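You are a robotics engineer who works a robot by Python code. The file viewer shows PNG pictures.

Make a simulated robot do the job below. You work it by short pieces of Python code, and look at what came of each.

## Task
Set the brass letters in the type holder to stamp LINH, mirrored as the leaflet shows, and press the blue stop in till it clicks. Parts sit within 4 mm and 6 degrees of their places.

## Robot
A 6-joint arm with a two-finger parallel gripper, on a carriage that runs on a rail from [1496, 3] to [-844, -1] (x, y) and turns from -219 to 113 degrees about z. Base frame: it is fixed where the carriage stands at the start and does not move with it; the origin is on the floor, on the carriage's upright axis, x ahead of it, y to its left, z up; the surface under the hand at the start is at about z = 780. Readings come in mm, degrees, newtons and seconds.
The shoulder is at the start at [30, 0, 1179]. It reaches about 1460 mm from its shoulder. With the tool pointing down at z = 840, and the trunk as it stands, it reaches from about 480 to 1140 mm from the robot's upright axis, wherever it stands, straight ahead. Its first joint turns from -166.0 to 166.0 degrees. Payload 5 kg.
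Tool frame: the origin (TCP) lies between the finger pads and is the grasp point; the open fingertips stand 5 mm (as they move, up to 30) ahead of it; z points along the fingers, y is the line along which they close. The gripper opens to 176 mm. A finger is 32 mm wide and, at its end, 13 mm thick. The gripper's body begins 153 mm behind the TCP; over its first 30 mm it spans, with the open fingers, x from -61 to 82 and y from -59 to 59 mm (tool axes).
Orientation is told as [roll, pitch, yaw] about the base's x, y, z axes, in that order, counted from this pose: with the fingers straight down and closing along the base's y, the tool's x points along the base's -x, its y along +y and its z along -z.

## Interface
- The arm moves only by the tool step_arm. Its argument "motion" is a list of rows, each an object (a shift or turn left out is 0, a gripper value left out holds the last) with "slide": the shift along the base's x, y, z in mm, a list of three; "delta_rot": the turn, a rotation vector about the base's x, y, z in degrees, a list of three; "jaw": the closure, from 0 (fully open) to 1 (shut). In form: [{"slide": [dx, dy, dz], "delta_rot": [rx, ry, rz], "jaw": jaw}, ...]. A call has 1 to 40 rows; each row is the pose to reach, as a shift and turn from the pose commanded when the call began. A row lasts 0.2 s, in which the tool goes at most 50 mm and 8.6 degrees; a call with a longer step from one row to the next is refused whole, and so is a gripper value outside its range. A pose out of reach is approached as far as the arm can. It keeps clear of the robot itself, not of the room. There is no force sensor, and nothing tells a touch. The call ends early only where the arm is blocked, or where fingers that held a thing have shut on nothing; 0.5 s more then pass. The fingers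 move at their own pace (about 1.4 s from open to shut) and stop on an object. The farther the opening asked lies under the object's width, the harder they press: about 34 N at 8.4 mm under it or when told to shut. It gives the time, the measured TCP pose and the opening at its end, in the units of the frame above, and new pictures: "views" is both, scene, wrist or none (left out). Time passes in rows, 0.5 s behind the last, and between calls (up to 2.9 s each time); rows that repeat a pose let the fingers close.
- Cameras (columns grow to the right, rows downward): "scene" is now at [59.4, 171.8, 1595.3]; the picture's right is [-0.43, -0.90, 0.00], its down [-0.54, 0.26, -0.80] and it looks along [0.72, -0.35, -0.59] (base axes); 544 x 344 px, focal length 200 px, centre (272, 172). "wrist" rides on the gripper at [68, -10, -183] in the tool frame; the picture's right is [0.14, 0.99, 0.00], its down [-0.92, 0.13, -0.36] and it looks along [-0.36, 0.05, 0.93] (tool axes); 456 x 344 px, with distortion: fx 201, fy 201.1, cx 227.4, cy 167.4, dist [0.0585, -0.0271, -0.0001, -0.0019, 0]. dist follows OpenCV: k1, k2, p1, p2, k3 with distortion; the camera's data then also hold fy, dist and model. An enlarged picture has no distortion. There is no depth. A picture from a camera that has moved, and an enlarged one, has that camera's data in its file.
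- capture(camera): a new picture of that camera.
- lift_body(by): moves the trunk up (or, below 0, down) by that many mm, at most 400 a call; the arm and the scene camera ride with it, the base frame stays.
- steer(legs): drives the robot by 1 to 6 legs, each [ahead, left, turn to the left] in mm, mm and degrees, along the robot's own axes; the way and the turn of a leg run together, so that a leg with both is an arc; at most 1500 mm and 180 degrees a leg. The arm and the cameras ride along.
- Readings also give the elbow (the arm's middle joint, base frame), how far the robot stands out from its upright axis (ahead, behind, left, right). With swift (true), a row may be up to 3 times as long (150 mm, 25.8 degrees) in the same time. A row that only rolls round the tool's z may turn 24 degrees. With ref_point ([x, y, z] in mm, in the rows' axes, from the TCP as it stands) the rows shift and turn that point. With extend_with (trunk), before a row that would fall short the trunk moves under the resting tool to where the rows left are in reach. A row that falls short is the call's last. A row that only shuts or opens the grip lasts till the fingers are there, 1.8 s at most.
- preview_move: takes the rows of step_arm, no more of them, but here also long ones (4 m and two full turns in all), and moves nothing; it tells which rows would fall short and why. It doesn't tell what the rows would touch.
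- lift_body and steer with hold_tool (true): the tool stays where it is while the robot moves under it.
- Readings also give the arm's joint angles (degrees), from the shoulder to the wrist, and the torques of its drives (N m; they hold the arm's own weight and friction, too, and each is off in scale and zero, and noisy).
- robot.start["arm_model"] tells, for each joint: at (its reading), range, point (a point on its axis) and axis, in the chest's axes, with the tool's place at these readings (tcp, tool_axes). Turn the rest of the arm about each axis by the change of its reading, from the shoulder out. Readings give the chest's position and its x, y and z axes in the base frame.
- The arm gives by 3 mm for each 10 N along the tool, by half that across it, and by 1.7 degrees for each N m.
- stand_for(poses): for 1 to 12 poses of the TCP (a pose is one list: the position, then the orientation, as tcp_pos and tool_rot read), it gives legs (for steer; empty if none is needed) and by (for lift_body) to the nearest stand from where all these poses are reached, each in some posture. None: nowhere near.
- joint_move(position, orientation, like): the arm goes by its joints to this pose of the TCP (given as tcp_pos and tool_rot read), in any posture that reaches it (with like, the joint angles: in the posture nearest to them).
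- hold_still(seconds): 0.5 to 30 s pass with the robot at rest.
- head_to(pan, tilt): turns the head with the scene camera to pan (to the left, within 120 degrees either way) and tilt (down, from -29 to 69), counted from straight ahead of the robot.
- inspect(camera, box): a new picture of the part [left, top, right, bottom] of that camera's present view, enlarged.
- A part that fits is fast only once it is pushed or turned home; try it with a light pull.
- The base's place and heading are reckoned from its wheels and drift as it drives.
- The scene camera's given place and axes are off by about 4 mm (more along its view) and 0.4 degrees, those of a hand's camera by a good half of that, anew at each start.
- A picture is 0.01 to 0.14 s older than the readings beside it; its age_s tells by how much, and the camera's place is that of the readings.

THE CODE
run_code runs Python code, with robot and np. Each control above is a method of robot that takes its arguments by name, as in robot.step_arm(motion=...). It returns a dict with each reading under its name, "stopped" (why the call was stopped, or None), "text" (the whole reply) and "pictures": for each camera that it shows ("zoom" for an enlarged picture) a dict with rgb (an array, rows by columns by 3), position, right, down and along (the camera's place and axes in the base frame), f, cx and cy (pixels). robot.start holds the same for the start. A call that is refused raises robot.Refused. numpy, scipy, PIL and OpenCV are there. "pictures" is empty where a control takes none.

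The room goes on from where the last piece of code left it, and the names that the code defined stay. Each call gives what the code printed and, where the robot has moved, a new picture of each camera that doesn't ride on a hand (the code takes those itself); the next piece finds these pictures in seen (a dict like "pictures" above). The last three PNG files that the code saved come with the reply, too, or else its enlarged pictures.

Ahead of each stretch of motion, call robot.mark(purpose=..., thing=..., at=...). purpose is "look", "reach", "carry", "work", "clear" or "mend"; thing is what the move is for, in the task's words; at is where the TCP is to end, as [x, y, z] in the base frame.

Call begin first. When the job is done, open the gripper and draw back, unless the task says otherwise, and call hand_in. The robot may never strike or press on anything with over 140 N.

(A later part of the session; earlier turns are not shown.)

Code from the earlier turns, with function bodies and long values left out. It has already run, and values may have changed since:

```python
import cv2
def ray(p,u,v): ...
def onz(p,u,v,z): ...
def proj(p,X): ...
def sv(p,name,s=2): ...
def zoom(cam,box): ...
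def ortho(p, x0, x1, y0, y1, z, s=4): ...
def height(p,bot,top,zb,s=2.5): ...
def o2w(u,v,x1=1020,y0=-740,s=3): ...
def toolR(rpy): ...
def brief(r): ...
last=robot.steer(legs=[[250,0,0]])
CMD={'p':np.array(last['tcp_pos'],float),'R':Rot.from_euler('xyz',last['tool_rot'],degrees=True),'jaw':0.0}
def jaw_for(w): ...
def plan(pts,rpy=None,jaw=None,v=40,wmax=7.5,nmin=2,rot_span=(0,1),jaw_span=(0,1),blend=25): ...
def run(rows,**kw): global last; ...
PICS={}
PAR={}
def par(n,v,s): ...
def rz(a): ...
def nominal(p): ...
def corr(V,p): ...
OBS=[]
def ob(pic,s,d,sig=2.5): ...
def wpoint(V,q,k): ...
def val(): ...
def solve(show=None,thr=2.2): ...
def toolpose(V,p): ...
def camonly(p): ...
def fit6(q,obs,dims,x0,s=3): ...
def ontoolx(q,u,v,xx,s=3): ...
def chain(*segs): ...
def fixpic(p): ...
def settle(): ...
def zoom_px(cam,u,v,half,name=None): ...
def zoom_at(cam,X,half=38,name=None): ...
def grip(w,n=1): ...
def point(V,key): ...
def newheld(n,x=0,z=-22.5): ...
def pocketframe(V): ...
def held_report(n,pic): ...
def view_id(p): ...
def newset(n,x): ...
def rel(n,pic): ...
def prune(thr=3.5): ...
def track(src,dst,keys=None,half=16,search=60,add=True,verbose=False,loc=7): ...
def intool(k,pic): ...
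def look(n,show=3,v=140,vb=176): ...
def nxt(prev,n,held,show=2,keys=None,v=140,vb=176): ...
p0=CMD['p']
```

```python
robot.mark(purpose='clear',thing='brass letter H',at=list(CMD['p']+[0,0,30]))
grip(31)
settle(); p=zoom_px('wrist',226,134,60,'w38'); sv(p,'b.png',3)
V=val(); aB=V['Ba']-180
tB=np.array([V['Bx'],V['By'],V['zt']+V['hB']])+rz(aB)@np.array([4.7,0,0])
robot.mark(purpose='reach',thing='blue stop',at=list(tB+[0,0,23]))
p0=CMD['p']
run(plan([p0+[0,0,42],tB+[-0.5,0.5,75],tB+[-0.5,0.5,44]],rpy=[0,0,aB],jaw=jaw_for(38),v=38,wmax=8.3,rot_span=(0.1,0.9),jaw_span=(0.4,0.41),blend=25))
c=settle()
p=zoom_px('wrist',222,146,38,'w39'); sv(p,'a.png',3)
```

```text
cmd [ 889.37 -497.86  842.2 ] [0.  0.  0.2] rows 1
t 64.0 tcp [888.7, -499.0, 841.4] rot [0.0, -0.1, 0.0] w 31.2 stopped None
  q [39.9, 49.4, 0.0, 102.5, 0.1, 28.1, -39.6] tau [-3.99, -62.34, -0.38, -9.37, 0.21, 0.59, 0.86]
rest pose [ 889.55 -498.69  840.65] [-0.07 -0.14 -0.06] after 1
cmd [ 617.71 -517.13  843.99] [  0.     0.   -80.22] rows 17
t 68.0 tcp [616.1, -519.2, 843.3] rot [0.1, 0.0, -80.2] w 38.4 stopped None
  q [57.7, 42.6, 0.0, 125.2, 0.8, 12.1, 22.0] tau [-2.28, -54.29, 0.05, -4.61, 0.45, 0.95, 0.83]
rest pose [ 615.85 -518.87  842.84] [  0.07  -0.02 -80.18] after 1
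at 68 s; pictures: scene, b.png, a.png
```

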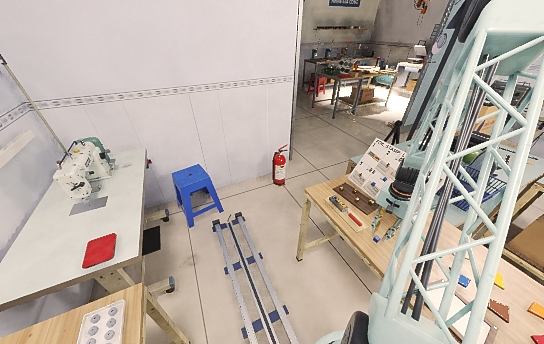

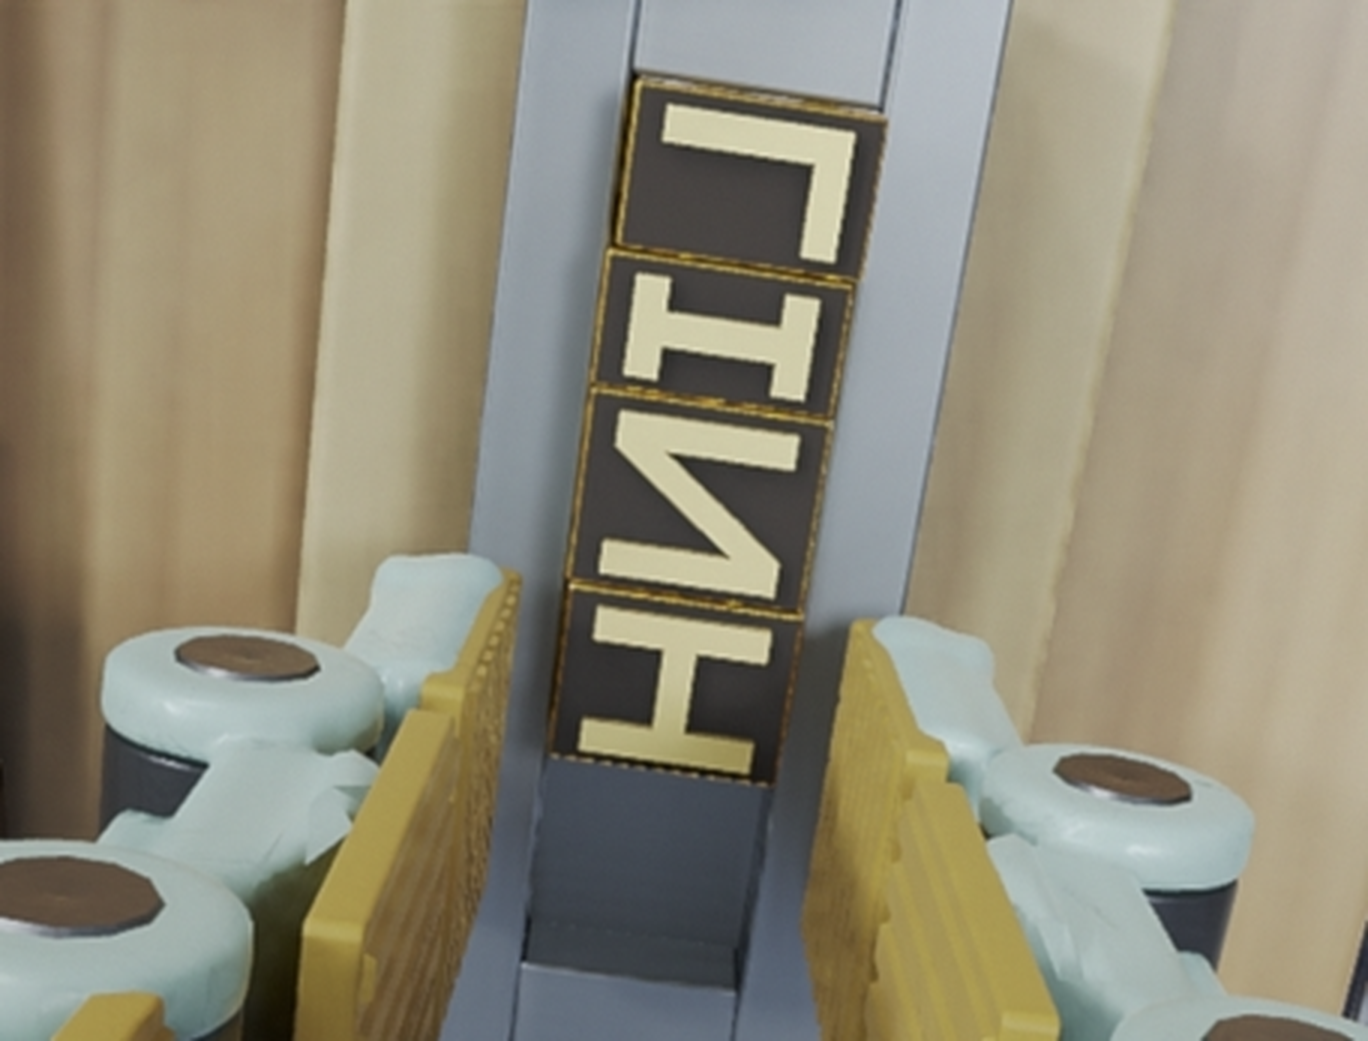

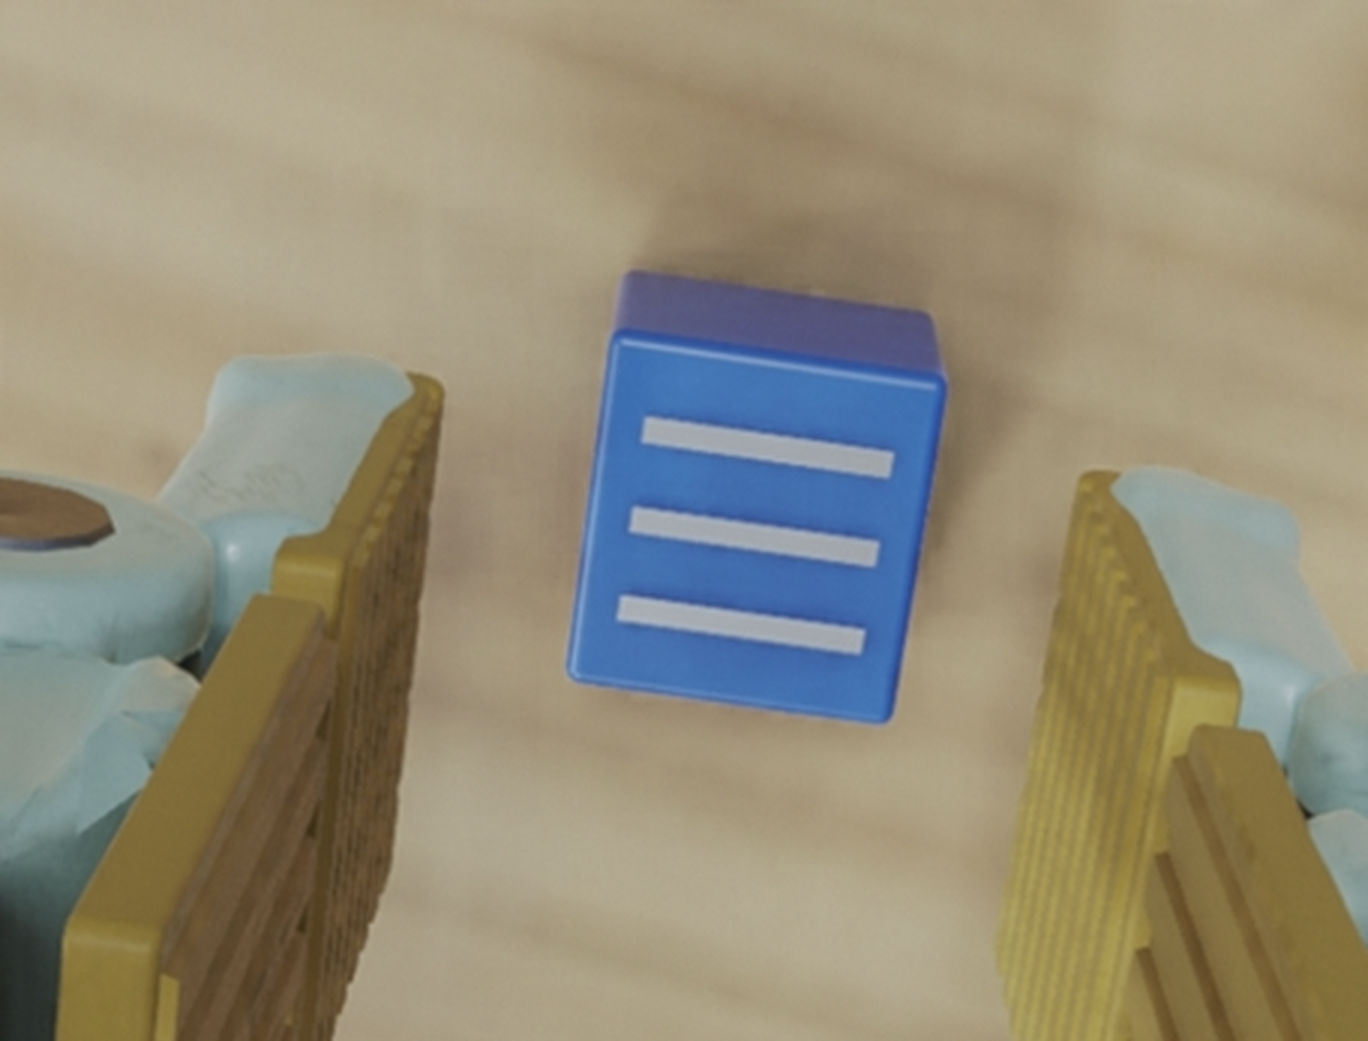

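```python
OBS[:]=[(o[0],o[1],o[2],o[3]*(3 if o[1][0]=='B' else 1)) for o in OBS]
newset('H',53.3)
ob('w38',3,{('set','H',-1,-1,1):(568,584),('set','H',-1,1,1):(804,617),('set','H',1,-1,1):(549,757),('set','H',1,1,1):(777,787)},2)
ob('w39',3,{('B',1,1,1):(612,327),('B',1,-1,1):(949,374),('B',-1,1,1):(564,682),('B',-1,-1,1):(893,726),('B',1,1,0):(625,268),('B',1,-1,0):(934,311)})
solve(lambda n:'B' in n or n[:2]=='sH')
top,T=rel('B','w39')
tgt=top+rz(aB)@np.array([4.7,0,23.0])
run(plan([CMD['p']+(tgt-T)*[0.7,0.7,1]],v=9,jaw=jaw_for(33)))
settle()
p=zoom_px('wrist',222,146,38,'w40'); sv(p,'a.png',2)
```

```text
rms 0.510740131561651
hB 19.87(0.48); dB 21.67(0.14); wB 23.75(0.17); Bx 617.06(0.30); By -512.88(0.32); Ba 99.81(0.25); sHx 53.06(0.16); sHy -0.05(0.10); sHz 0.00(0.05); sHa 0.18(0.39)
tool [ 617.13 -518.85  842.63] [  0.08  -0.01 -80.18] cmd [ 617.71 -517.13  843.99] top [ 617.06 -512.88  799.78] yaw 99.80724003511052 rel [ -5.89   0.95 -42.84]
cmd [ 618.22 -516.2   824.14] [  0.     0.   -80.22] rows 3
t 69.1 tcp [617.7, -516.1, 823.0] rot [0.0, 0.0, -80.2] w 33.1 stopped None
  q [57.6, 44.4, 0.0, 125.2, 0.7, 10.3, 22.2] tau [-2.83, -53.61, 0.84, -2.32, 0.55, 0.61, 0.95]
rest pose [ 616.55 -517.4   823.41] [ -0.01  -0.01 -80.21] after 1
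at 69 s; pictures: scene, a.png
```

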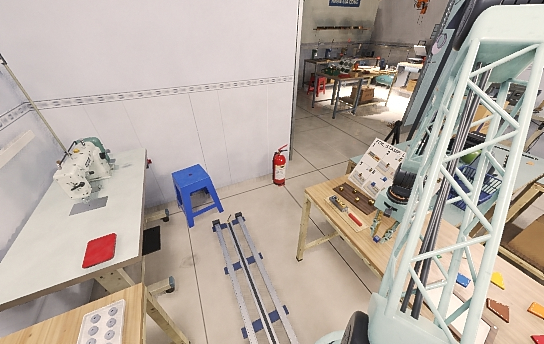

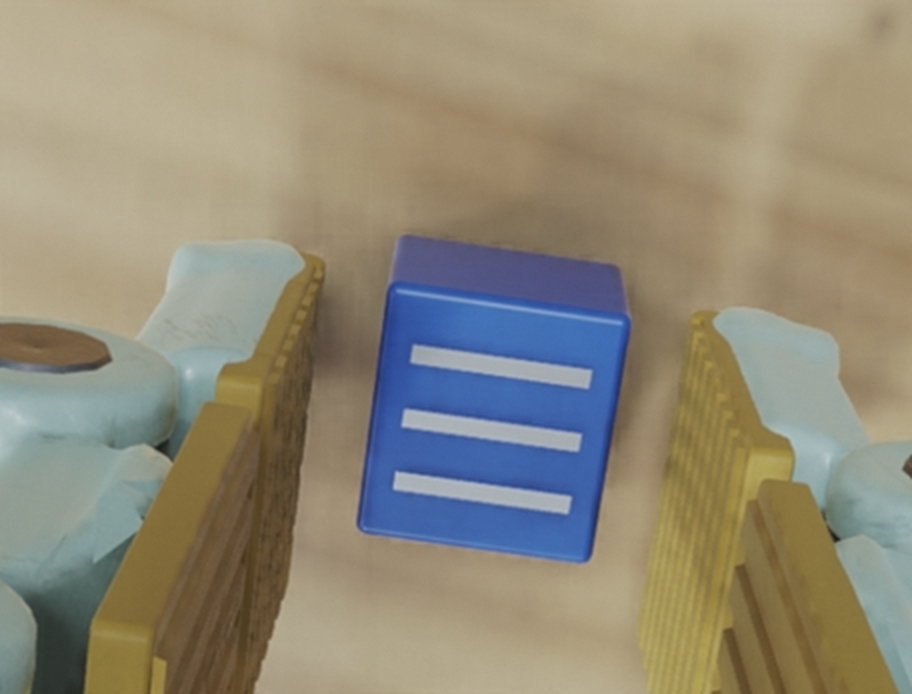

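```python
grip(13)
settle()
p=zoom_px('wrist',222,146,38,'w41'); sv(p,'b.png',2)
assert 20<last['gripper_width']<23.5
V=val()
tgt=np.array([V['Px']+81.0,V['Py']+0.75,855.5])
robot.mark(purpose='carry',thing='blue stop',at=[907,-498,840])
p0=CMD['p']
run(chain(dict(pts=[p0+[0,0,60],tgt+[0,0,32],tgt+[0,0,12]],rpy=[0,0,0.2],v=38,wmax=8.3,rot_span=(0.1,0.9),blend=25),dict(pts=[tgt],v=6)))
look('w42',3,148,104)
sv(PICS['w42b'],'c.png',3)
```

```text
cmd [ 618.22 -516.2   824.14] [  0.     0.   -80.22] rows 1
t 70.2 tcp [617.7, -516.1, 822.9] rot [0.0, 0.0, -80.2] w 22.3 stopped None
  q [57.6, 44.4, 0.0, 125.3, 0.7, 10.3, 22.2] tau [-1.52, -54.33, 0.7, -2.82, 0.41, 0.81, 0.98]
rest pose [ 616.56 -517.44  823.33] [ -0.01  -0.02 -80.21] after 1
cmd [ 909.23 -497.85  855.5 ] [0.  0.  0.2] rows 19
t 74.5 tcp [908.9, -499.1, 855.5] rot [0.1, -0.2, 0.2] w 22.3 stopped None
  q [39.0, 49.2, 0.0, 100.2, 0.3, 30.6, -39.2] tau [-0.26, -65.84, 0.75, -9.61, 0.45, 0.77, 0.85]
rest pose [ 909.25 -497.49  854.54] [ 0.12 -0.18  0.18] after 1
at 74 s; pictures: scene, b.png, a.png, c.png
```

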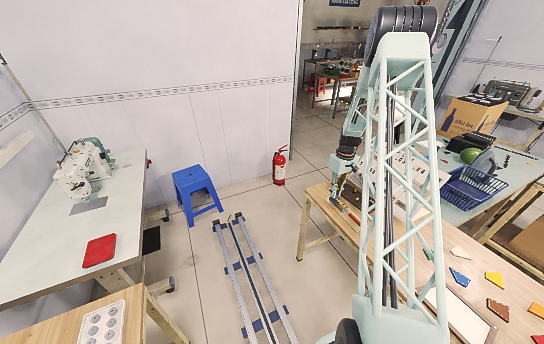

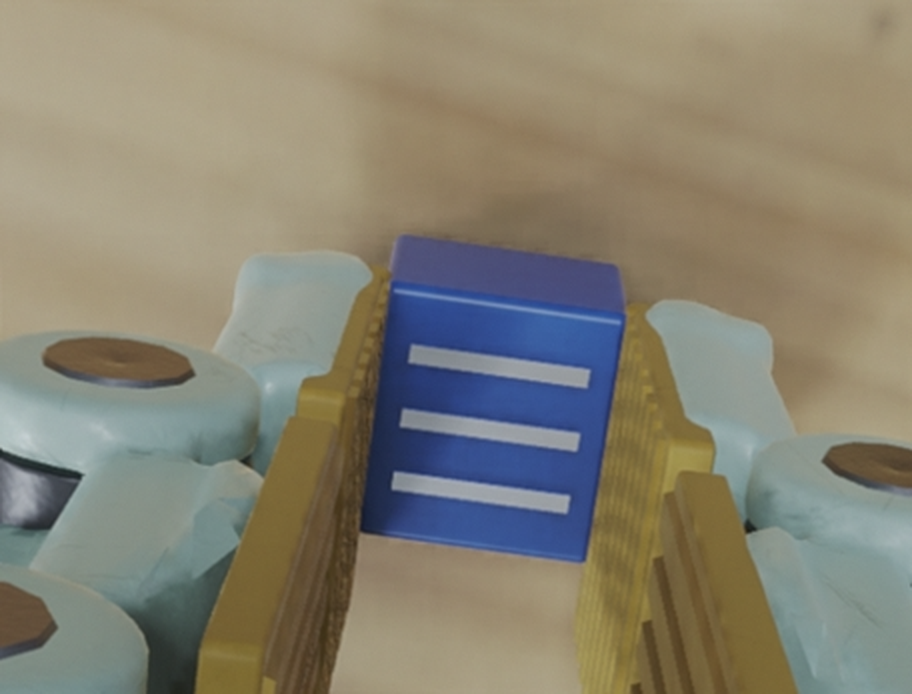

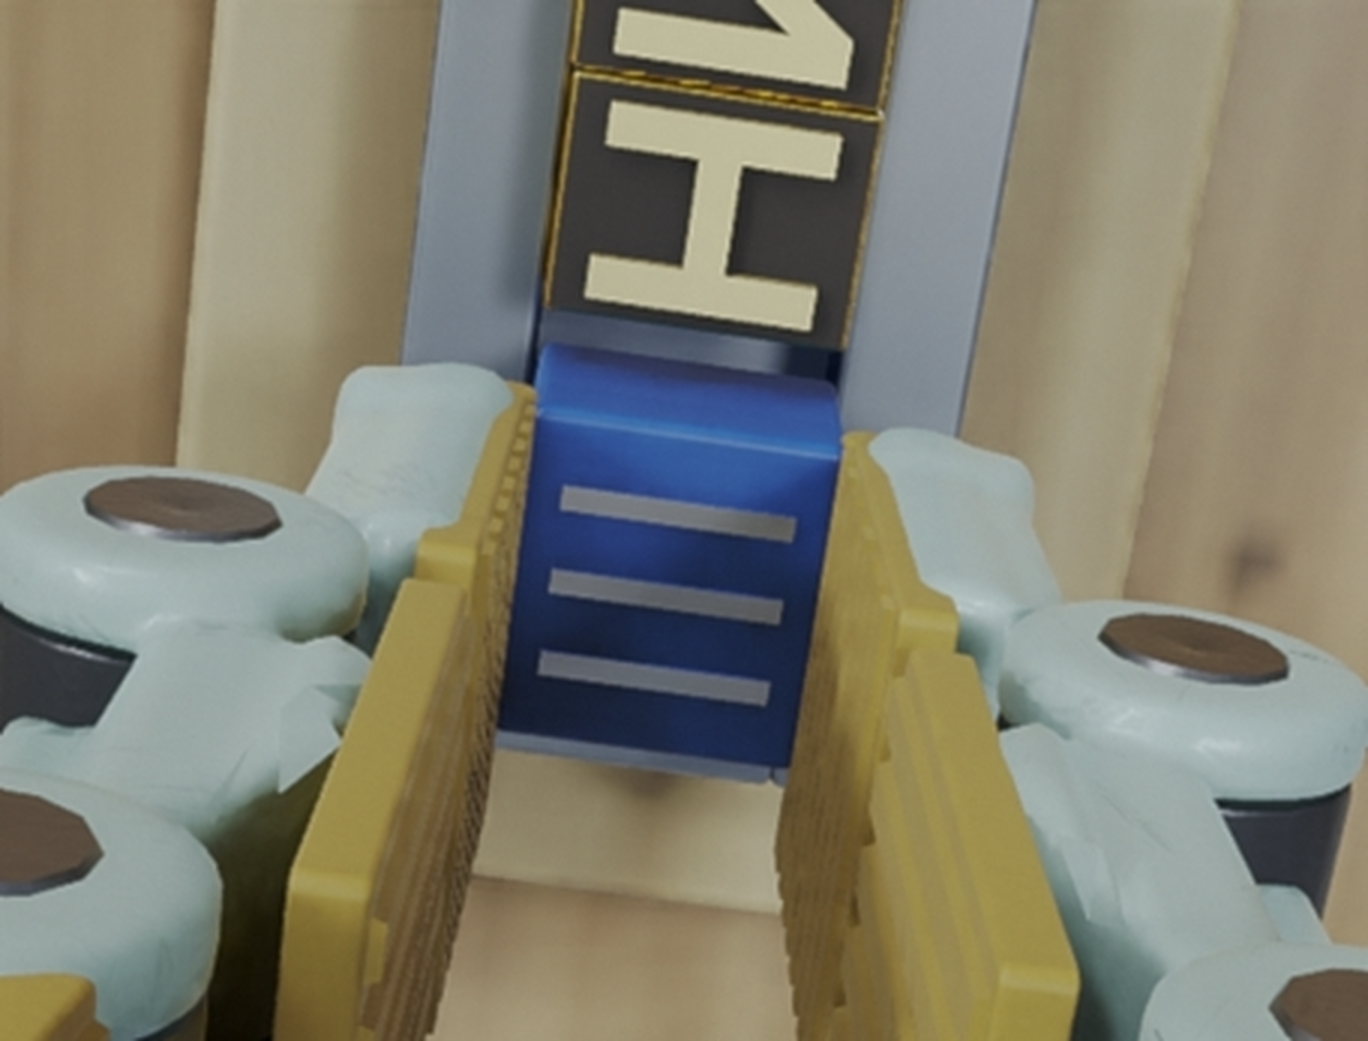

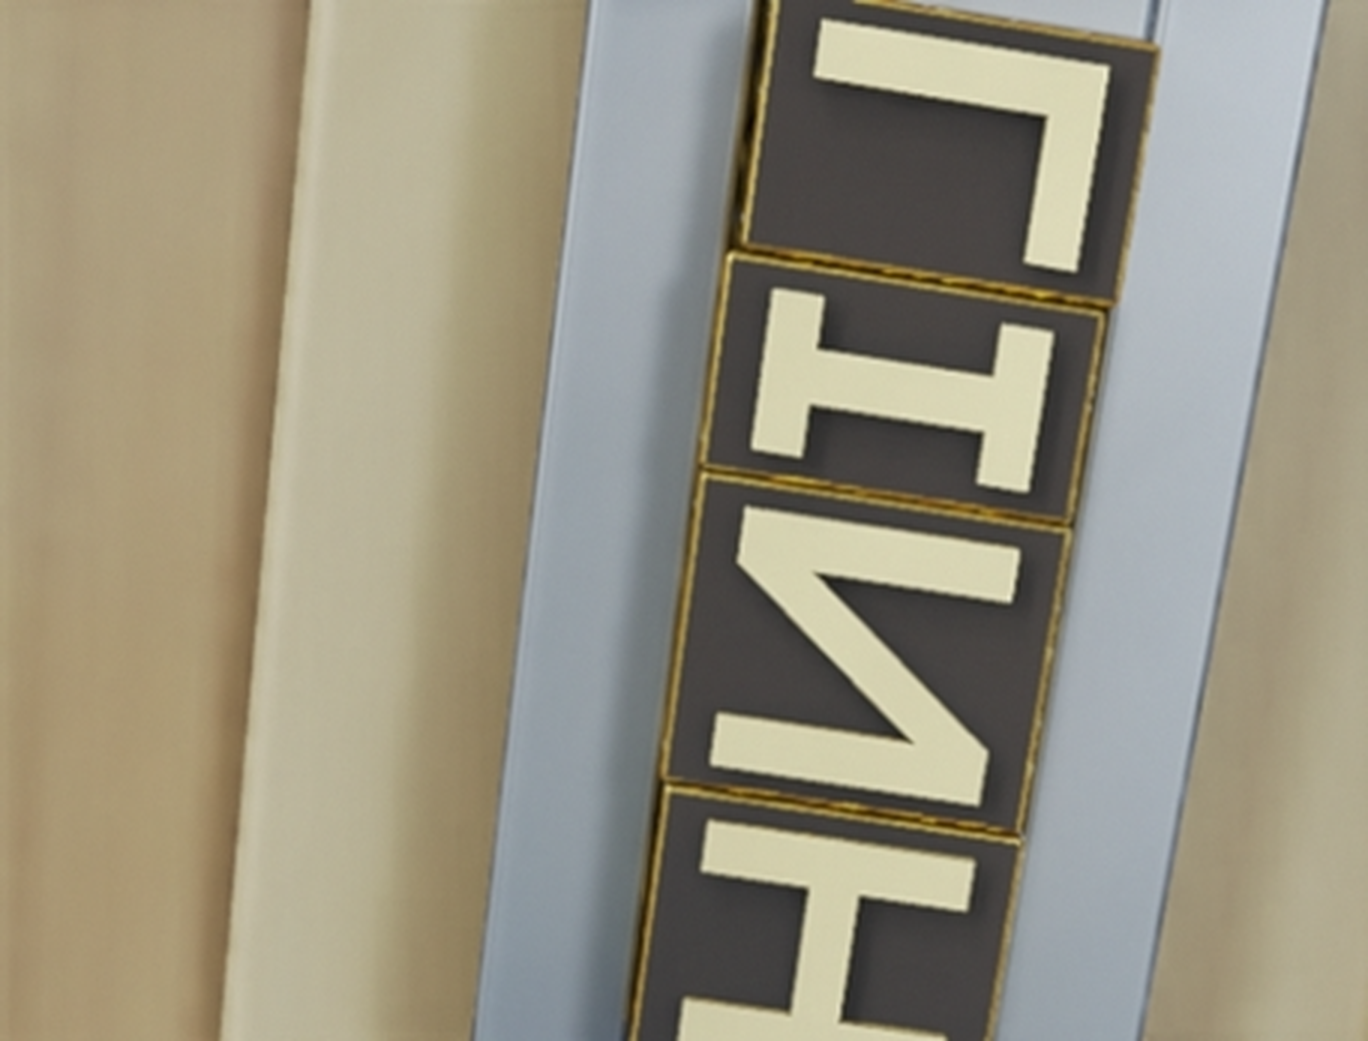

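```python
newheld('B',-4.6,-23.4); PAR['dB'][1:]=[21.9,0.15]
ob('w40',2,{('B',1,1,1):(388,280),('B',1,-1,1):(633,314),('B',-1,1,1):(356,532),('B',-1,-1,1):(592,564),('B',1,1,0):(398,234),('B',1,-1,0):(620,265)},2)
ob('w41',2,{('held','B',-1,-1,1):(386,280),('held','B',-1,1,1):(631,314),('held','B',1,-1,1):(354,532),('held','B',1,1,1):(590,564),('held','B',-1,-1,0):(396,234),('held','B',-1,1,0):(618,265)},2)
ob('w42',3,{('set','H',-1,-1,1):(573,70),('set','H',-1,1,1):(884,115),('set','H',1,-1,1):(542,308),('set','H',1,1,1):(847,351),('Ps',1,1):(771,784),('held','B',-1,-1,0):(545,341),('held','B',-1,1,0):(835,382)})
ob('w42b',3,{('set','L',-1,1,1):(1161,44),('set','L',1,-1,1):(739,246),('set','L',1,1,1):(1118,305),('set','I2',-1,-1,1):(727,250),('set','I2',-1,1,1):(1107,311),('set','N',-1,-1,1):(700,471),('set','N',-1,1,1):(1073,528),('set','H',-1,-1,1):(665,785),('set','H',-1,1,1):(1025,838)})
solve(lambda n:'B' in n or n[:2]=='sH' or n=='pl')
held_report('B','w42')
```

```text
rms 0.5081222855562455
hB 19.66(0.38); dB 21.78(0.08); wB 23.78(0.12); pl 87.18(0.16); Bx 616.86(0.27); By -512.87(0.28); Ba 99.86(0.20); sHx 52.98(0.13); sHy -0.11(0.07); sHz 0.00(0.05); sHa 0.11(0.23); gBx -4.40(0.27); gBy -0.05(0.10); gBz -23.61(0.78); gBrx -0.11(0.35); gBry -0.36(0.39); gBrz 0.02(0.26)
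tool [ 909.44 -498.31  854.26] [ 0.11 -0.18  0.21] cmd [ 909.23 -497.85  855.5 ] pocket top [ 828.15 -498.55  807.13] half width 11.319800135505274
-1 -1 bottom [ 65.28 -10.84   3.73] top [ 65.1  -10.84  23.39]
-1 1 bottom [65.24 10.94  3.73] top [65.05 10.94 23.39]
1 -1 bottom [ 89.06 -10.79   3.96] top [ 88.88 -10.79  23.62]
1 1 bottom [89.02 10.99  3.96] top [88.83 10.99 23.62]
at 74 s; pictures: none, as the robot has not moved
```

```python
run(plan([CMD['p']+[-2.9,-0.1,-2.3]],v=2.5))
nxt('w42','w43','B',keys=lambda k:k[0]!='held' and k[:3]!=('set','H',1),v=148,vb=104,show=2)
p=zoom_at('scene',[895,-498,815],11); sv(p,'b.png',2)
```

```text
cmd [ 906.33 -497.95  853.2 ] [0.  0.  0.2] rows 2
t 75.1 tcp [906.1, -499.1, 853.0] rot [0.1, -0.3, 0.2] w 22.3 stopped None
  q [39.1, 49.2, 0.0, 100.6, 0.4, 30.1, -39.3] tau [-1.56, -64.59, 0.88, -8.69, 0.4, 0.85, 0.74]
rest pose [ 907.04 -497.89  851.8 ] [ 0.08 -0.24  0.13] after 1
track w42 w43 world shift [0 3] 3 / 3
track w42b w43b world shift [0 6] 9 / 9
rms 0.5061805633942403
gBx -4.40(0.27); gBy -0.05(0.10); gBz -23.60(0.78); gBrx -0.11(0.35); gBry -0.36(0.39); gBrz 0.02(0.26)
tool [ 906.73 -497.95  852.03] [ 0.08 -0.23  0.13] cmd [ 906.33 -497.95  853.2 ] pocket top [ 828.16 -498.54  807.13] half width 11.320845575124627
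-1 -1 bottom [ 62.59 -10.48   1.49] top [ 62.38 -10.47  21.16]
-1 1 bottom [62.57 11.3   1.47] top [62.37 11.31 21.15]
1 -1 bottom [ 86.37 -10.47   1.73] top [ 86.16 -10.46  21.4 ]
1 1 bottom [86.35 11.32  1.72] top [86.15 11.33 21.39]
at 75 s; pictures: scene, a.png, b.png
```

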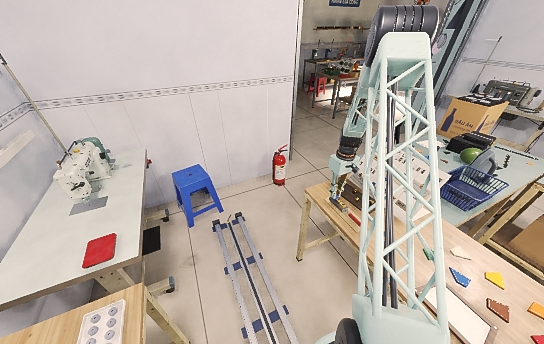

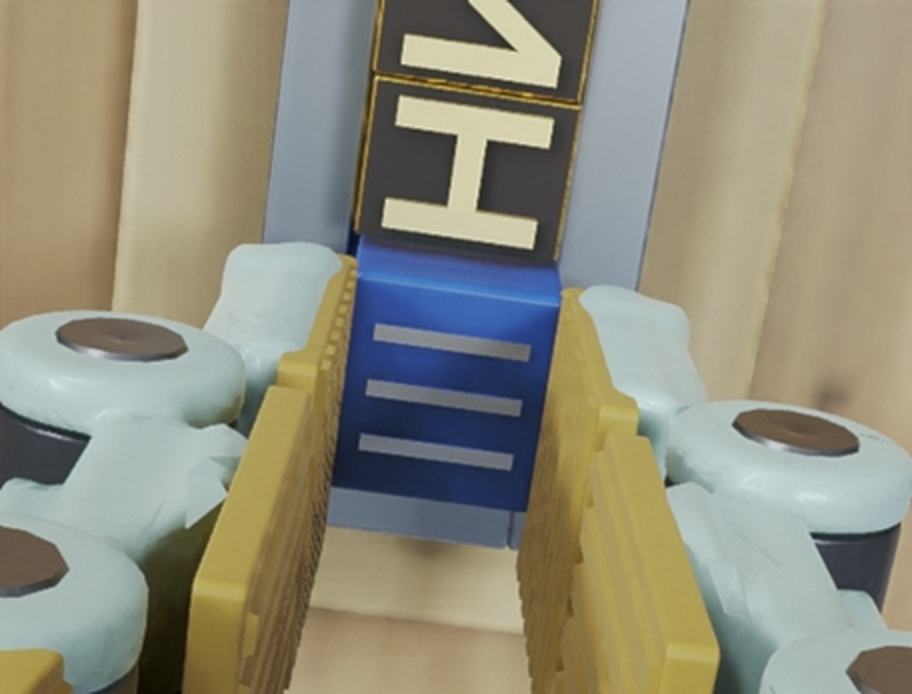

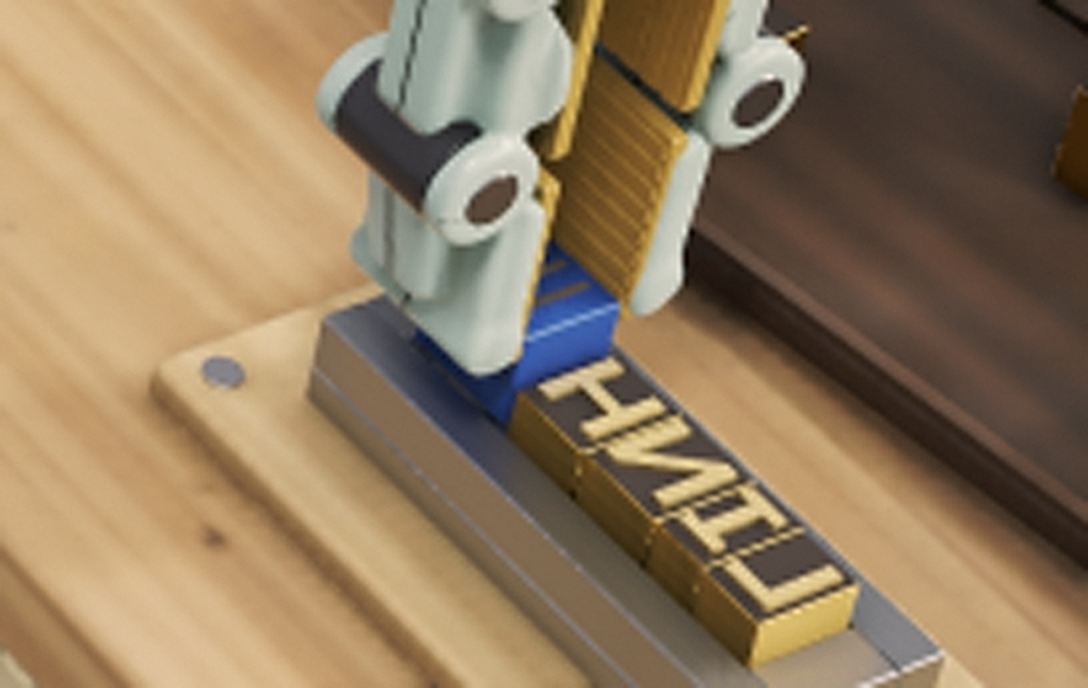

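```python
run([{'slide':[-0.2,-0.35,-0.8]},{'slide':[-0.2,-0.35,-3.0]},{'slide':[-0.2,-0.35,-5.5]}])
# rib ends as marks for slip of the stop in the grip
def ribs(pic,box=(520,470,830,730)):
    im=cv2.resize(PICS[pic]['rgb'],None,fx=3,fy=3,interpolation=cv2.INTER_CUBIC).astype(float)[box[1]:box[3],box[0]:box[2]]
    m=((im[...,0]/(im[...,2]+1))>0.55).astype(np.uint8)
    n,l,st,c=cv2.connectedComponentsWithStats(m)
    return np.array([c[i]+box[:2] for i in range(1,n) if 200<st[i,2]<270 and st[i,3]<80])
nxt('w43','w44','B',v=148,vb=104,show=1.5)
print(ribs('w42'),ribs('w44'))
```

```text
cmd [ 906.13 -498.3   847.7 ] [0.  0.  0.2] rows 3
t 76.0 tcp [906.5, -499.4, 847.5] rot [0.2, -0.2, 0.2] w 22.3 stopped None
  q [39.2, 49.7, 0.0, 100.5, 0.4, 29.9, -39.4] tau [-2.21, -64.27, 0.37, -8.33, 0.41, 0.75, 0.87]
rest pose [ 906.97 -498.9   846.52] [ 0.05 -0.1   0.21] after 1
track w43 w44 world shift [-4  8] 2 / 3
track w43b w44b world shift [-6 10] 8 / 9
rms 0.5038853222016337
gBx -4.40(0.27); gBy -0.05(0.10); gBz -23.60(0.78); gBrx -0.11(0.35); gBry -0.36(0.39); gBrz 0.02(0.26)
tool [ 906.44 -498.69  846.6 ] [ 0.05 -0.09  0.2 ] cmd [ 906.13 -498.3   847.7 ] pocket top [ 828.19 -498.55  807.12] half width 11.322485067084882
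-1 -1 bottom [ 62.18 -11.26  -3.89] top [ 62.02 -11.24  15.79]
-1 1 bottom [62.14 10.53 -3.91] top [61.98 10.55 15.77]
1 -1 bottom [ 85.96 -11.22  -3.7 ] top [ 85.8  -11.2   15.98]
1 1 bottom [85.92 10.57 -3.72] top [85.76 10.59 15.96]
[[677.51 513.9 ]
 [665.81 597.14]
 [652.02 678.16]] [[677.46 513.85]
 [665.91 597.17]
 [651.77 678.17]]
at 76 s; pictures: scene, a.png
```

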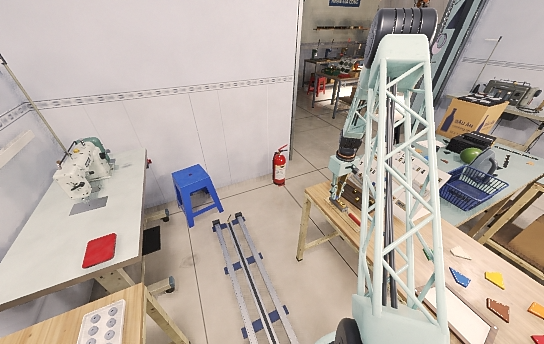

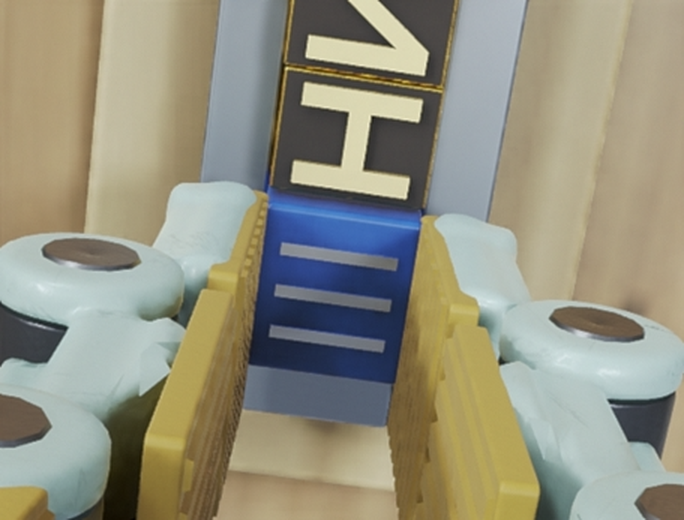

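```python
robot.mark(purpose='work',thing='blue stop',at=[906.3,-498.2,839.3])
run(plan([CMD['p']+[0.2,0.15,-11.5]],v=3))
nxt('w44','w45','B',v=148,vb=104,show=1.5)
print(ribs('w45'))
p=zoom_at('scene',[895,-498,815],11); sv(p,'b.png',1.5)
```

```text
cmd [ 906.33 -498.15  836.2 ] [0.  0.  0.2] rows 6
t 77.2 tcp [906.2, -498.9, 839.2] rot [0.1, -0.1, 0.2] w 22.3 stopped None
  q [39.1, 50.2, 0.0, 100.3, 0.1, 29.5, -39.0] tau [-2.03, -54.4, 1.02, -5.29, 0.03, 0.34, 1.09]
rest pose [ 907.38 -496.9   840.44] [ 0.02 -0.03  0.12] after 1
track w44 w45 world shift [24  8] 2 / 2
track w44b w45b world shift [30  9] 8 / 8
rms 0.5030348464810654
gBx -4.41(0.27); gBy -0.05(0.10); gBz -23.59(0.78); gBrx -0.11(0.35); gBry -0.36(0.39); gBrz 0.03(0.26)
tool [ 907.14 -498.47  840.26] [ 0.01 -0.03  0.15] cmd [ 906.33 -498.15  836.2 ] pocket top [ 828.17 -498.49  807.16] half width 11.323161250868
-1 -1 bottom [ 62.83 -11.14 -10.23] top [ 62.69 -11.1    9.45]
-1 1 bottom [ 62.81  10.65 -10.27] top [62.67 10.69  9.41]
1 -1 bottom [ 86.62 -11.11 -10.07] top [ 86.48 -11.08   9.61]
1 1 bottom [ 86.59  10.68 -10.1 ] top [86.46 10.71  9.57]
[[677.68 513.92]
 [666.01 597.16]
 [652.19 678.32]]
at 77 s; pictures: scene, a.png, b.png
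```

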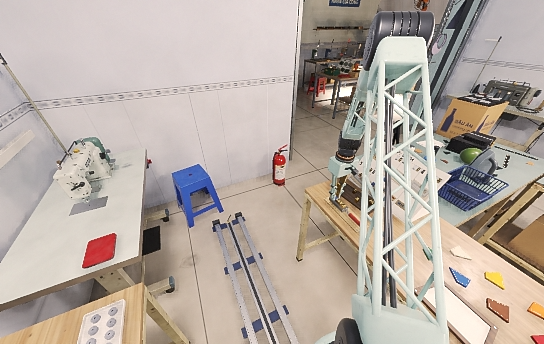

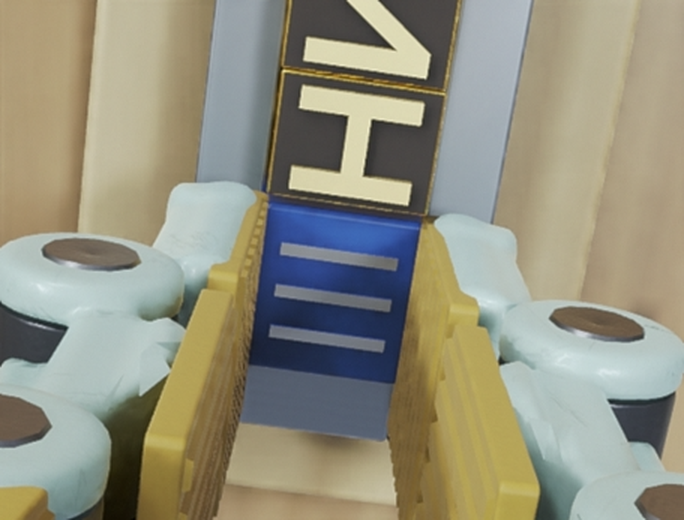

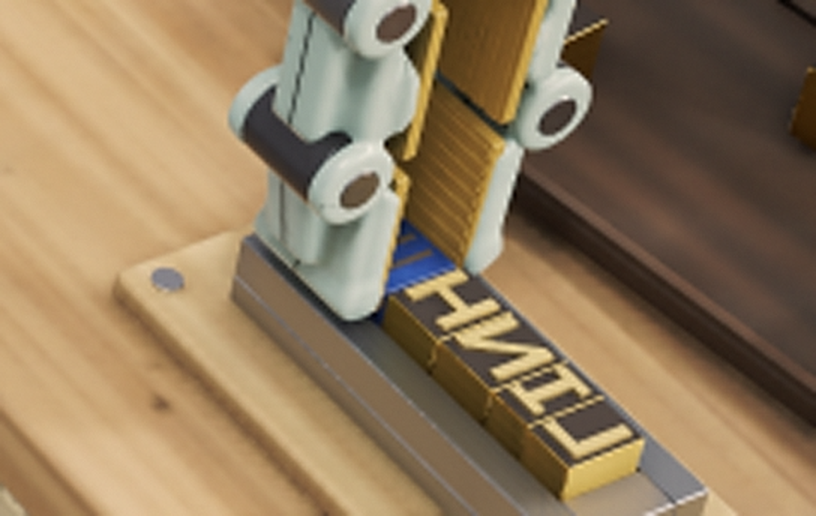

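```python
run(plan([CMD['p']+[0,0,-4]],v=2.2))
nxt('w45','w46','B',v=148,vb=104,show=1.5)
print(ribs('w46'))
```

```text
cmd [ 906.33 -498.15  832.2 ] [0.  0.  0.2] rows 2
t 77.8 tcp [906.2, -498.9, 839.2] rot [0.1, -0.1, 0.2] w 22.3 stopped None
  q [39.1, 50.3, 0.0, 100.2, 0.2, 29.6, -39.1] tau [-2.93, -48.26, -0.18, -6.09, -0.36, -0.66, 1.0]
rest pose [ 907.34 -497.02  840.37] [ 0.08 -0.05  0.1 ] after 1
track w45 w46 world shift [-1 -1] 2 / 2
track w45b w46b world shift [-1 -1] 8 / 8
rms 0.5013734466216944
gBx -4.41(0.27); gBy -0.05(0.10); gBz -23.59(0.78); gBrx -0.11(0.35); gBry -0.36(0.39); gBrz 0.03(0.26)
tool [ 907.1  -498.58  840.2 ] [ 0.07 -0.05  0.13] cmd [ 906.33 -498.15  832.2 ] pocket top [ 828.17 -498.49  807.18] half width 11.322339345365927
-1 -1 bottom [ 62.8  -11.19 -10.33] top [ 62.66 -11.18   9.35]
-1 1 bottom [ 62.79  10.6  -10.35] top [62.64 10.61  9.33]
1 -1 bottom [ 86.59 -11.18 -10.16] top [ 86.45 -11.16   9.52]
1 1 bottom [ 86.57  10.61 -10.17] top [86.43 10.63  9.51]
[[677.94 513.95]
 [666.32 597.2 ]
 [652.8  678.34]]
at 78 s; pictures: scene, a.png
```

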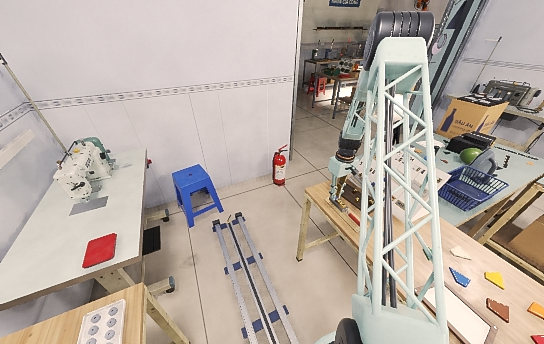

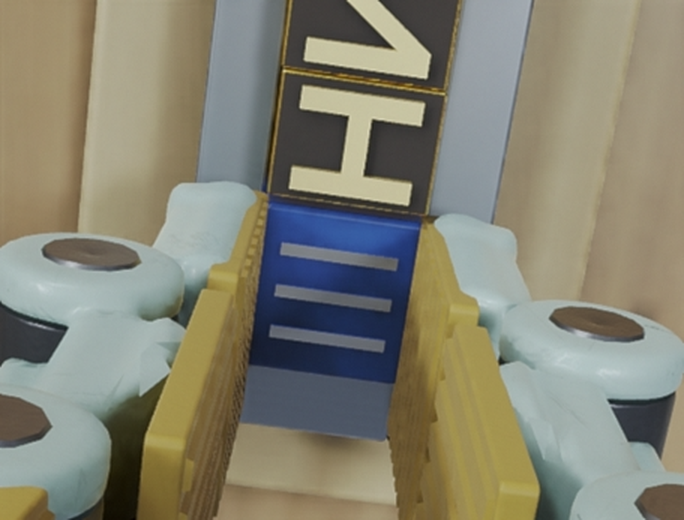

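```python
run(plan([[CMD['p'][0]+0.3,CMD['p'][1],844.2]],v=4))
nxt('w46','w47','B',v=148,vb=104,show=1.5)
print(ribs('w47'))
```

```text
cmd [ 906.63 -498.15  844.2 ] [0.  0.  0.2] rows 4
t 79.1 tcp [906.9, -498.0, 844.0] rot [0.1, -0.1, 0.2] w 22.3 stopped None
  q [39.1, 49.9, 0.0, 100.4, 0.2, 29.7, -39.1] tau [-3.71, -64.16, 0.39, -8.3, 0.45, 0.63, 0.71]
rest pose [ 907.15 -498.69  843.56] [-0.11 -0.15  0.14] after 1
track w46 w47 world shift [1 4] 2 / 2
track w46b w47b world shift [1 5] 8 / 8
rms 0.5000781968732363
gBx -4.41(0.27); gBy -0.05(0.10); gBz -23.58(0.78); gBrx -0.11(0.35); gBry -0.36(0.39); gBrz 0.03(0.26)
tool [ 906.9  -498.76  843.61] [-0.11 -0.15  0.12] cmd [ 906.63 -498.15  844.2 ] pocket top [ 828.18 -498.49  807.19] half width 11.322616453317233
-1 -1 bottom [ 62.66 -11.51  -6.92] top [ 62.49 -11.43  12.76]
-1 1 bottom [62.65 10.28 -7.  ] top [62.48 10.36 12.68]
1 -1 bottom [ 86.45 -11.5   -6.71] top [ 86.28 -11.42  12.97]
1 1 bottom [86.44 10.29 -6.79] top [86.27 10.37 12.89]
[[677.58 513.84]
 [666.08 597.13]
 [652.34 678.22]]
at 79 s; pictures: scene, a.png
```

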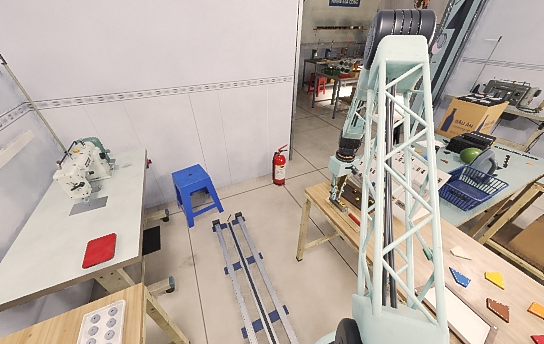

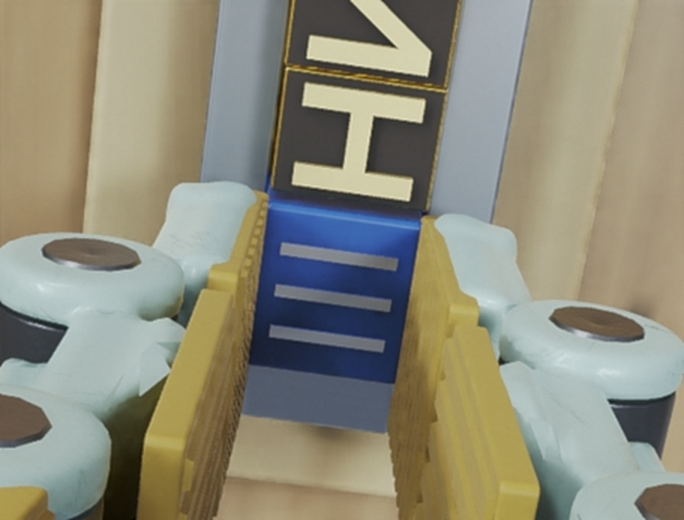

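```python
robot.mark(purpose='work',thing='blue stop',at=[906.5,-497.9,853])
run(plan([CMD['p']+[-0.1,0.3,8.8]],v=4))
nxt('w47','w48','B',v=148,vb=104,show=1.5)
```

```text
cmd [ 906.53 -497.85  853.  ] [0.  0.  0.2] rows 3
t 80.0 tcp [905.7, -498.6, 853.3] rot [-0.1, -0.1, 0.2] w 22.3 stopped None
  q [39.1, 49.2, 0.0, 100.6, 0.0, 30.1, -39.0] tau [-3.9, -62.28, 2.04, -10.61, 0.51, 0.73, 0.73]
rest pose [ 907.56 -498.08  852.52] [-0.2  -0.21  0.14] after 1
track w47 w48 world shift [ 3 18] 2 / 2
track w47b w48b world shift [ 3 23] 8 / 8
rms 0.5009248583051573
gBx -4.41(0.27); gBy -0.05(0.10); gBz -23.57(0.78); gBrx -0.11(0.35); gBry -0.36(0.39); gBrz 0.03(0.26)
tool [ 906.37 -498.44  852.73] [-0.21 -0.21  0.15] cmd [ 906.53 -497.85  853.  ] pocket top [ 828.21 -498.47  807.18] half width 11.32614500973957
-1 -1 bottom [ 62.14 -11.29   2.21] top [ 61.95 -11.19  21.91]
-1 1 bottom [62.12 10.5   2.09] top [61.92 10.61 21.79]
1 -1 bottom [ 85.93 -11.27   2.45] top [ 85.74 -11.16  22.14]
1 1 bottom [85.91 10.53  2.33] top [85.72 10.64 22.02]
at 80 s; pictures: scene, a.png
```

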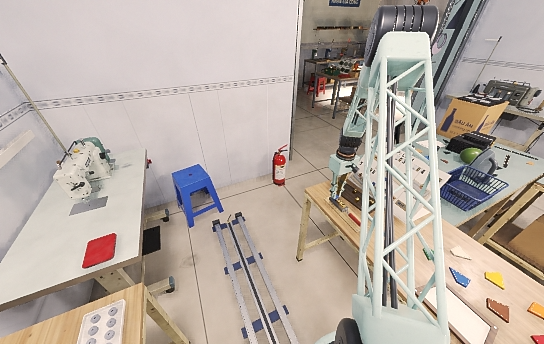

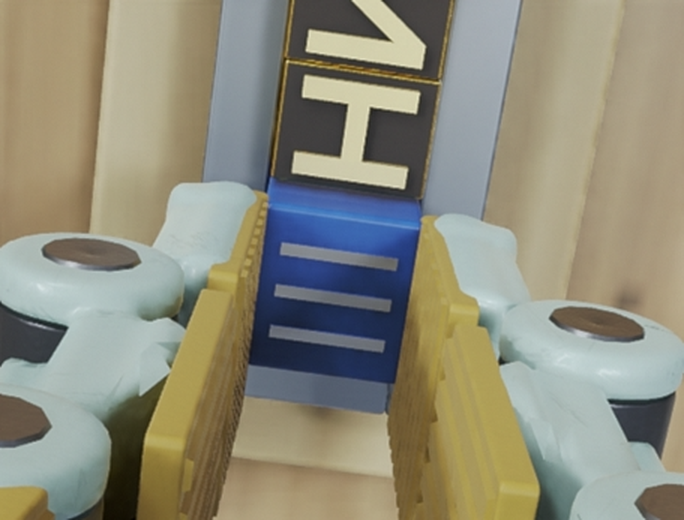

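```python
robot.mark(purpose='work',thing='blue stop',at=[906.5,-497.9,840])
run(plan([[CMD['p'][0],CMD['p'][1],841.8]],v=3))
nxt('w48','w49','B',v=148,vb=104,show=1.5)
print(ribs('w49'))
```

```text
cmd [ 906.53 -497.85  841.8 ] [0.  0.  0.2] rows 6
t 81.4 tcp [905.3, -499.0, 841.3] rot [0.0, 0.0, 0.2] w 22.3 stopped None
  q [39.1, 50.1, 0.0, 100.5, 0.0, 29.5, -39.0] tau [-1.81, -63.6, 0.52, -8.02, 0.32, 0.88, 0.68]
rest pose [ 905.34 -498.01  840.95] [-0.04  0.04  0.19] after 1
track w48 w49 world shift [ 10 -21] 2 / 2
track w48b w49b world shift [ 12 -26] 8 / 8
rms 0.49878068538224074
gBx -4.41(0.27); gBy -0.05(0.10); gBz -23.58(0.78); gBrx -0.11(0.35); gBry -0.36(0.39); gBrz 0.03(0.26)
tool [ 906.71 -498.43  841.07] [-0.04  0.03  0.19] cmd [ 906.53 -497.85  841.8 ] pocket top [ 828.16 -498.46  807.23] half width 11.321181794288108
-1 -1 bottom [ 62.36 -11.18  -9.47] top [ 62.25 -11.13  10.22]
-1 1 bottom [62.33 10.61 -9.52] top [62.21 10.66 10.17]
1 -1 bottom [ 86.15 -11.14  -9.33] top [ 86.04 -11.09  10.36]
1 1 bottom [86.12 10.65 -9.39] top [86.  10.7 10.3]
[[677.64 513.88]
 [665.87 597.11]
 [652.22 678.26]]
at 81 s; pictures: scene, a.png
```

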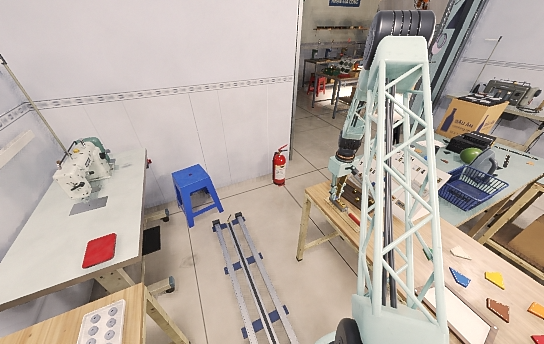

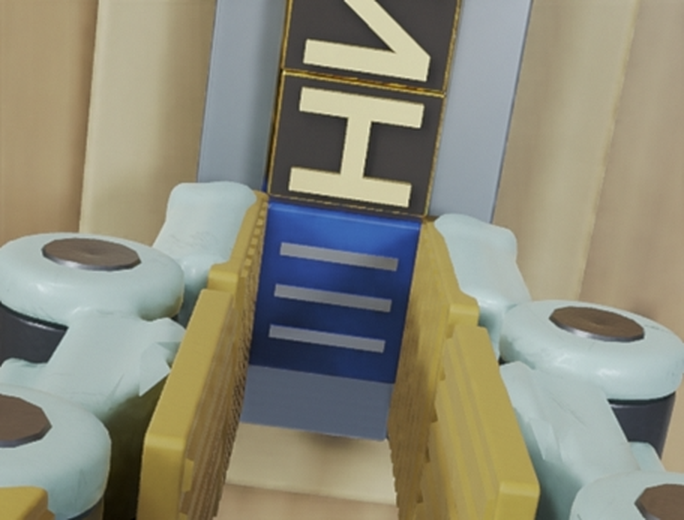

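```python
run(plan([[CMD['p'][0],CMD['p'][1]+0.1,828.5]],v=3.5))
nxt('w49','w50','B',v=148,vb=104,show=1.5)
print(ribs('w50'))
```

```text
cmd [ 906.53 -497.75  828.5 ] [0.  0.  0.2] rows 6
t 82.7 tcp [906.6, -496.9, 840.4] rot [0.0, 0.1, 0.1] w 22.3 stopped None
  q [39.0, 50.3, 0.0, 100.2, -0.1, 29.6, -38.8] tau [-2.49, -44.54, 1.21, -3.98, 0.39, -0.37, 0.93]
rest pose [ 907.89 -498.32  840.76] [-0.06  0.03  0.15] after 1
track w49 w50 world shift [-1 13] 2 / 2
track w49b w50b world shift [ 0 15] 7 / 8
rms 0.4980082777697019
gBx -4.41(0.27); gBy -0.05(0.10); gBz -23.57(0.78); gBrx -0.11(0.35); gBry -0.36(0.39); gBrz 0.03(0.26)
tool [ 907.2  -498.41  840.17] [-0.06  0.02  0.17] cmd [ 906.53 -497.75  828.5 ] pocket top [ 828.18 -498.46  807.26] half width 11.32222435094233
-1 -1 bottom [ 62.84 -11.18 -10.39] top [ 62.72 -11.12   9.3 ]
-1 1 bottom [ 62.81  10.61 -10.45] top [62.69 10.67  9.24]
1 -1 bottom [ 86.63 -11.15 -10.24] top [ 86.51 -11.09   9.44]
1 1 bottom [ 86.6   10.64 -10.31] top [86.48 10.7   9.38]
[[677.69 513.92]
 [666.18 597.18]
 [652.44 678.31]]
at 83 s; pictures: scene, a.png
```

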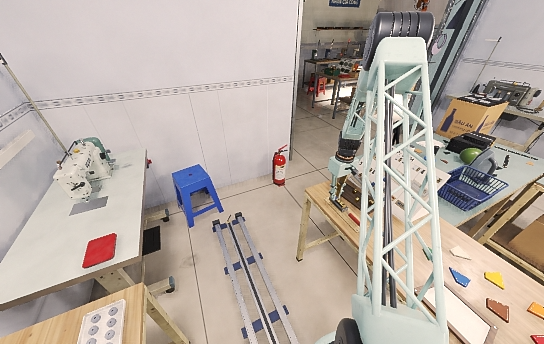

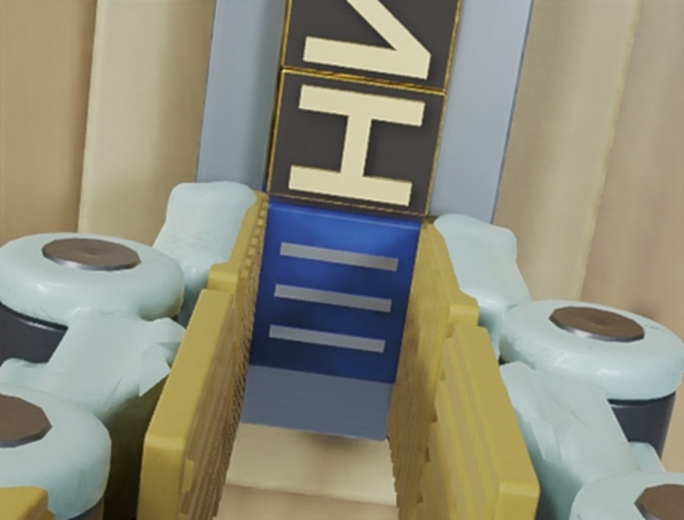

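```python
p0=CMD['p']
run(chain(dict(pts=[[p0[0],p0[1],839.5]],v=3.5),dict(pts=[[p0[0],p0[1],841.8]],v=1.0)))
nxt('w50','w51','B',v=148,vb=104,show=1.5)
print(ribs('w51'))
```

```text
cmd [ 906.53 -497.75  841.8 ] [0.  0.  0.2] rows 8
t 84.4 tcp [906.5, -496.9, 840.4] rot [0.0, 0.0, 0.1] w 22.3 stopped None
  q [39.1, 50.2, 0.0, 100.5, 0.0, 29.4, -38.9] tau [-2.67, -66.47, 1.33, -9.85, 0.4, 1.17, 0.92]
rest pose [ 907.77 -498.27  840.76] [-0.08 -0.06  0.15] after 1
track w50 w51 world shift [ 1 -1] 2 / 2
track w50b w51b world shift [ 1 -1] 7 / 7
rms 0.49735636955784895
gBx -4.41(0.27); gBy -0.05(0.10); gBz -23.57(0.78); gBrx -0.11(0.35); gBry -0.36(0.39); gBrz 0.03(0.26)
tool [ 907.11 -498.38  840.07] [-0.08 -0.07  0.17] cmd [ 906.53 -497.75  841.8 ] pocket top [ 828.17 -498.46  807.27] half width 11.321707861696853
-1 -1 bottom [ 62.82 -11.16 -10.53] top [ 62.67 -11.1    9.16]
-1 1 bottom [ 62.79  10.63 -10.6 ] top [62.64 10.7   9.09]
1 -1 bottom [ 86.61 -11.13 -10.35] top [ 86.46 -11.07   9.34]
1 1 bottom [ 86.58  10.66 -10.42] top [86.43 10.73  9.27]
[[677.52 513.85]
 [665.82 597.11]
 [652.22 678.26]]
at 84 s; pictures: scene, a.png
```

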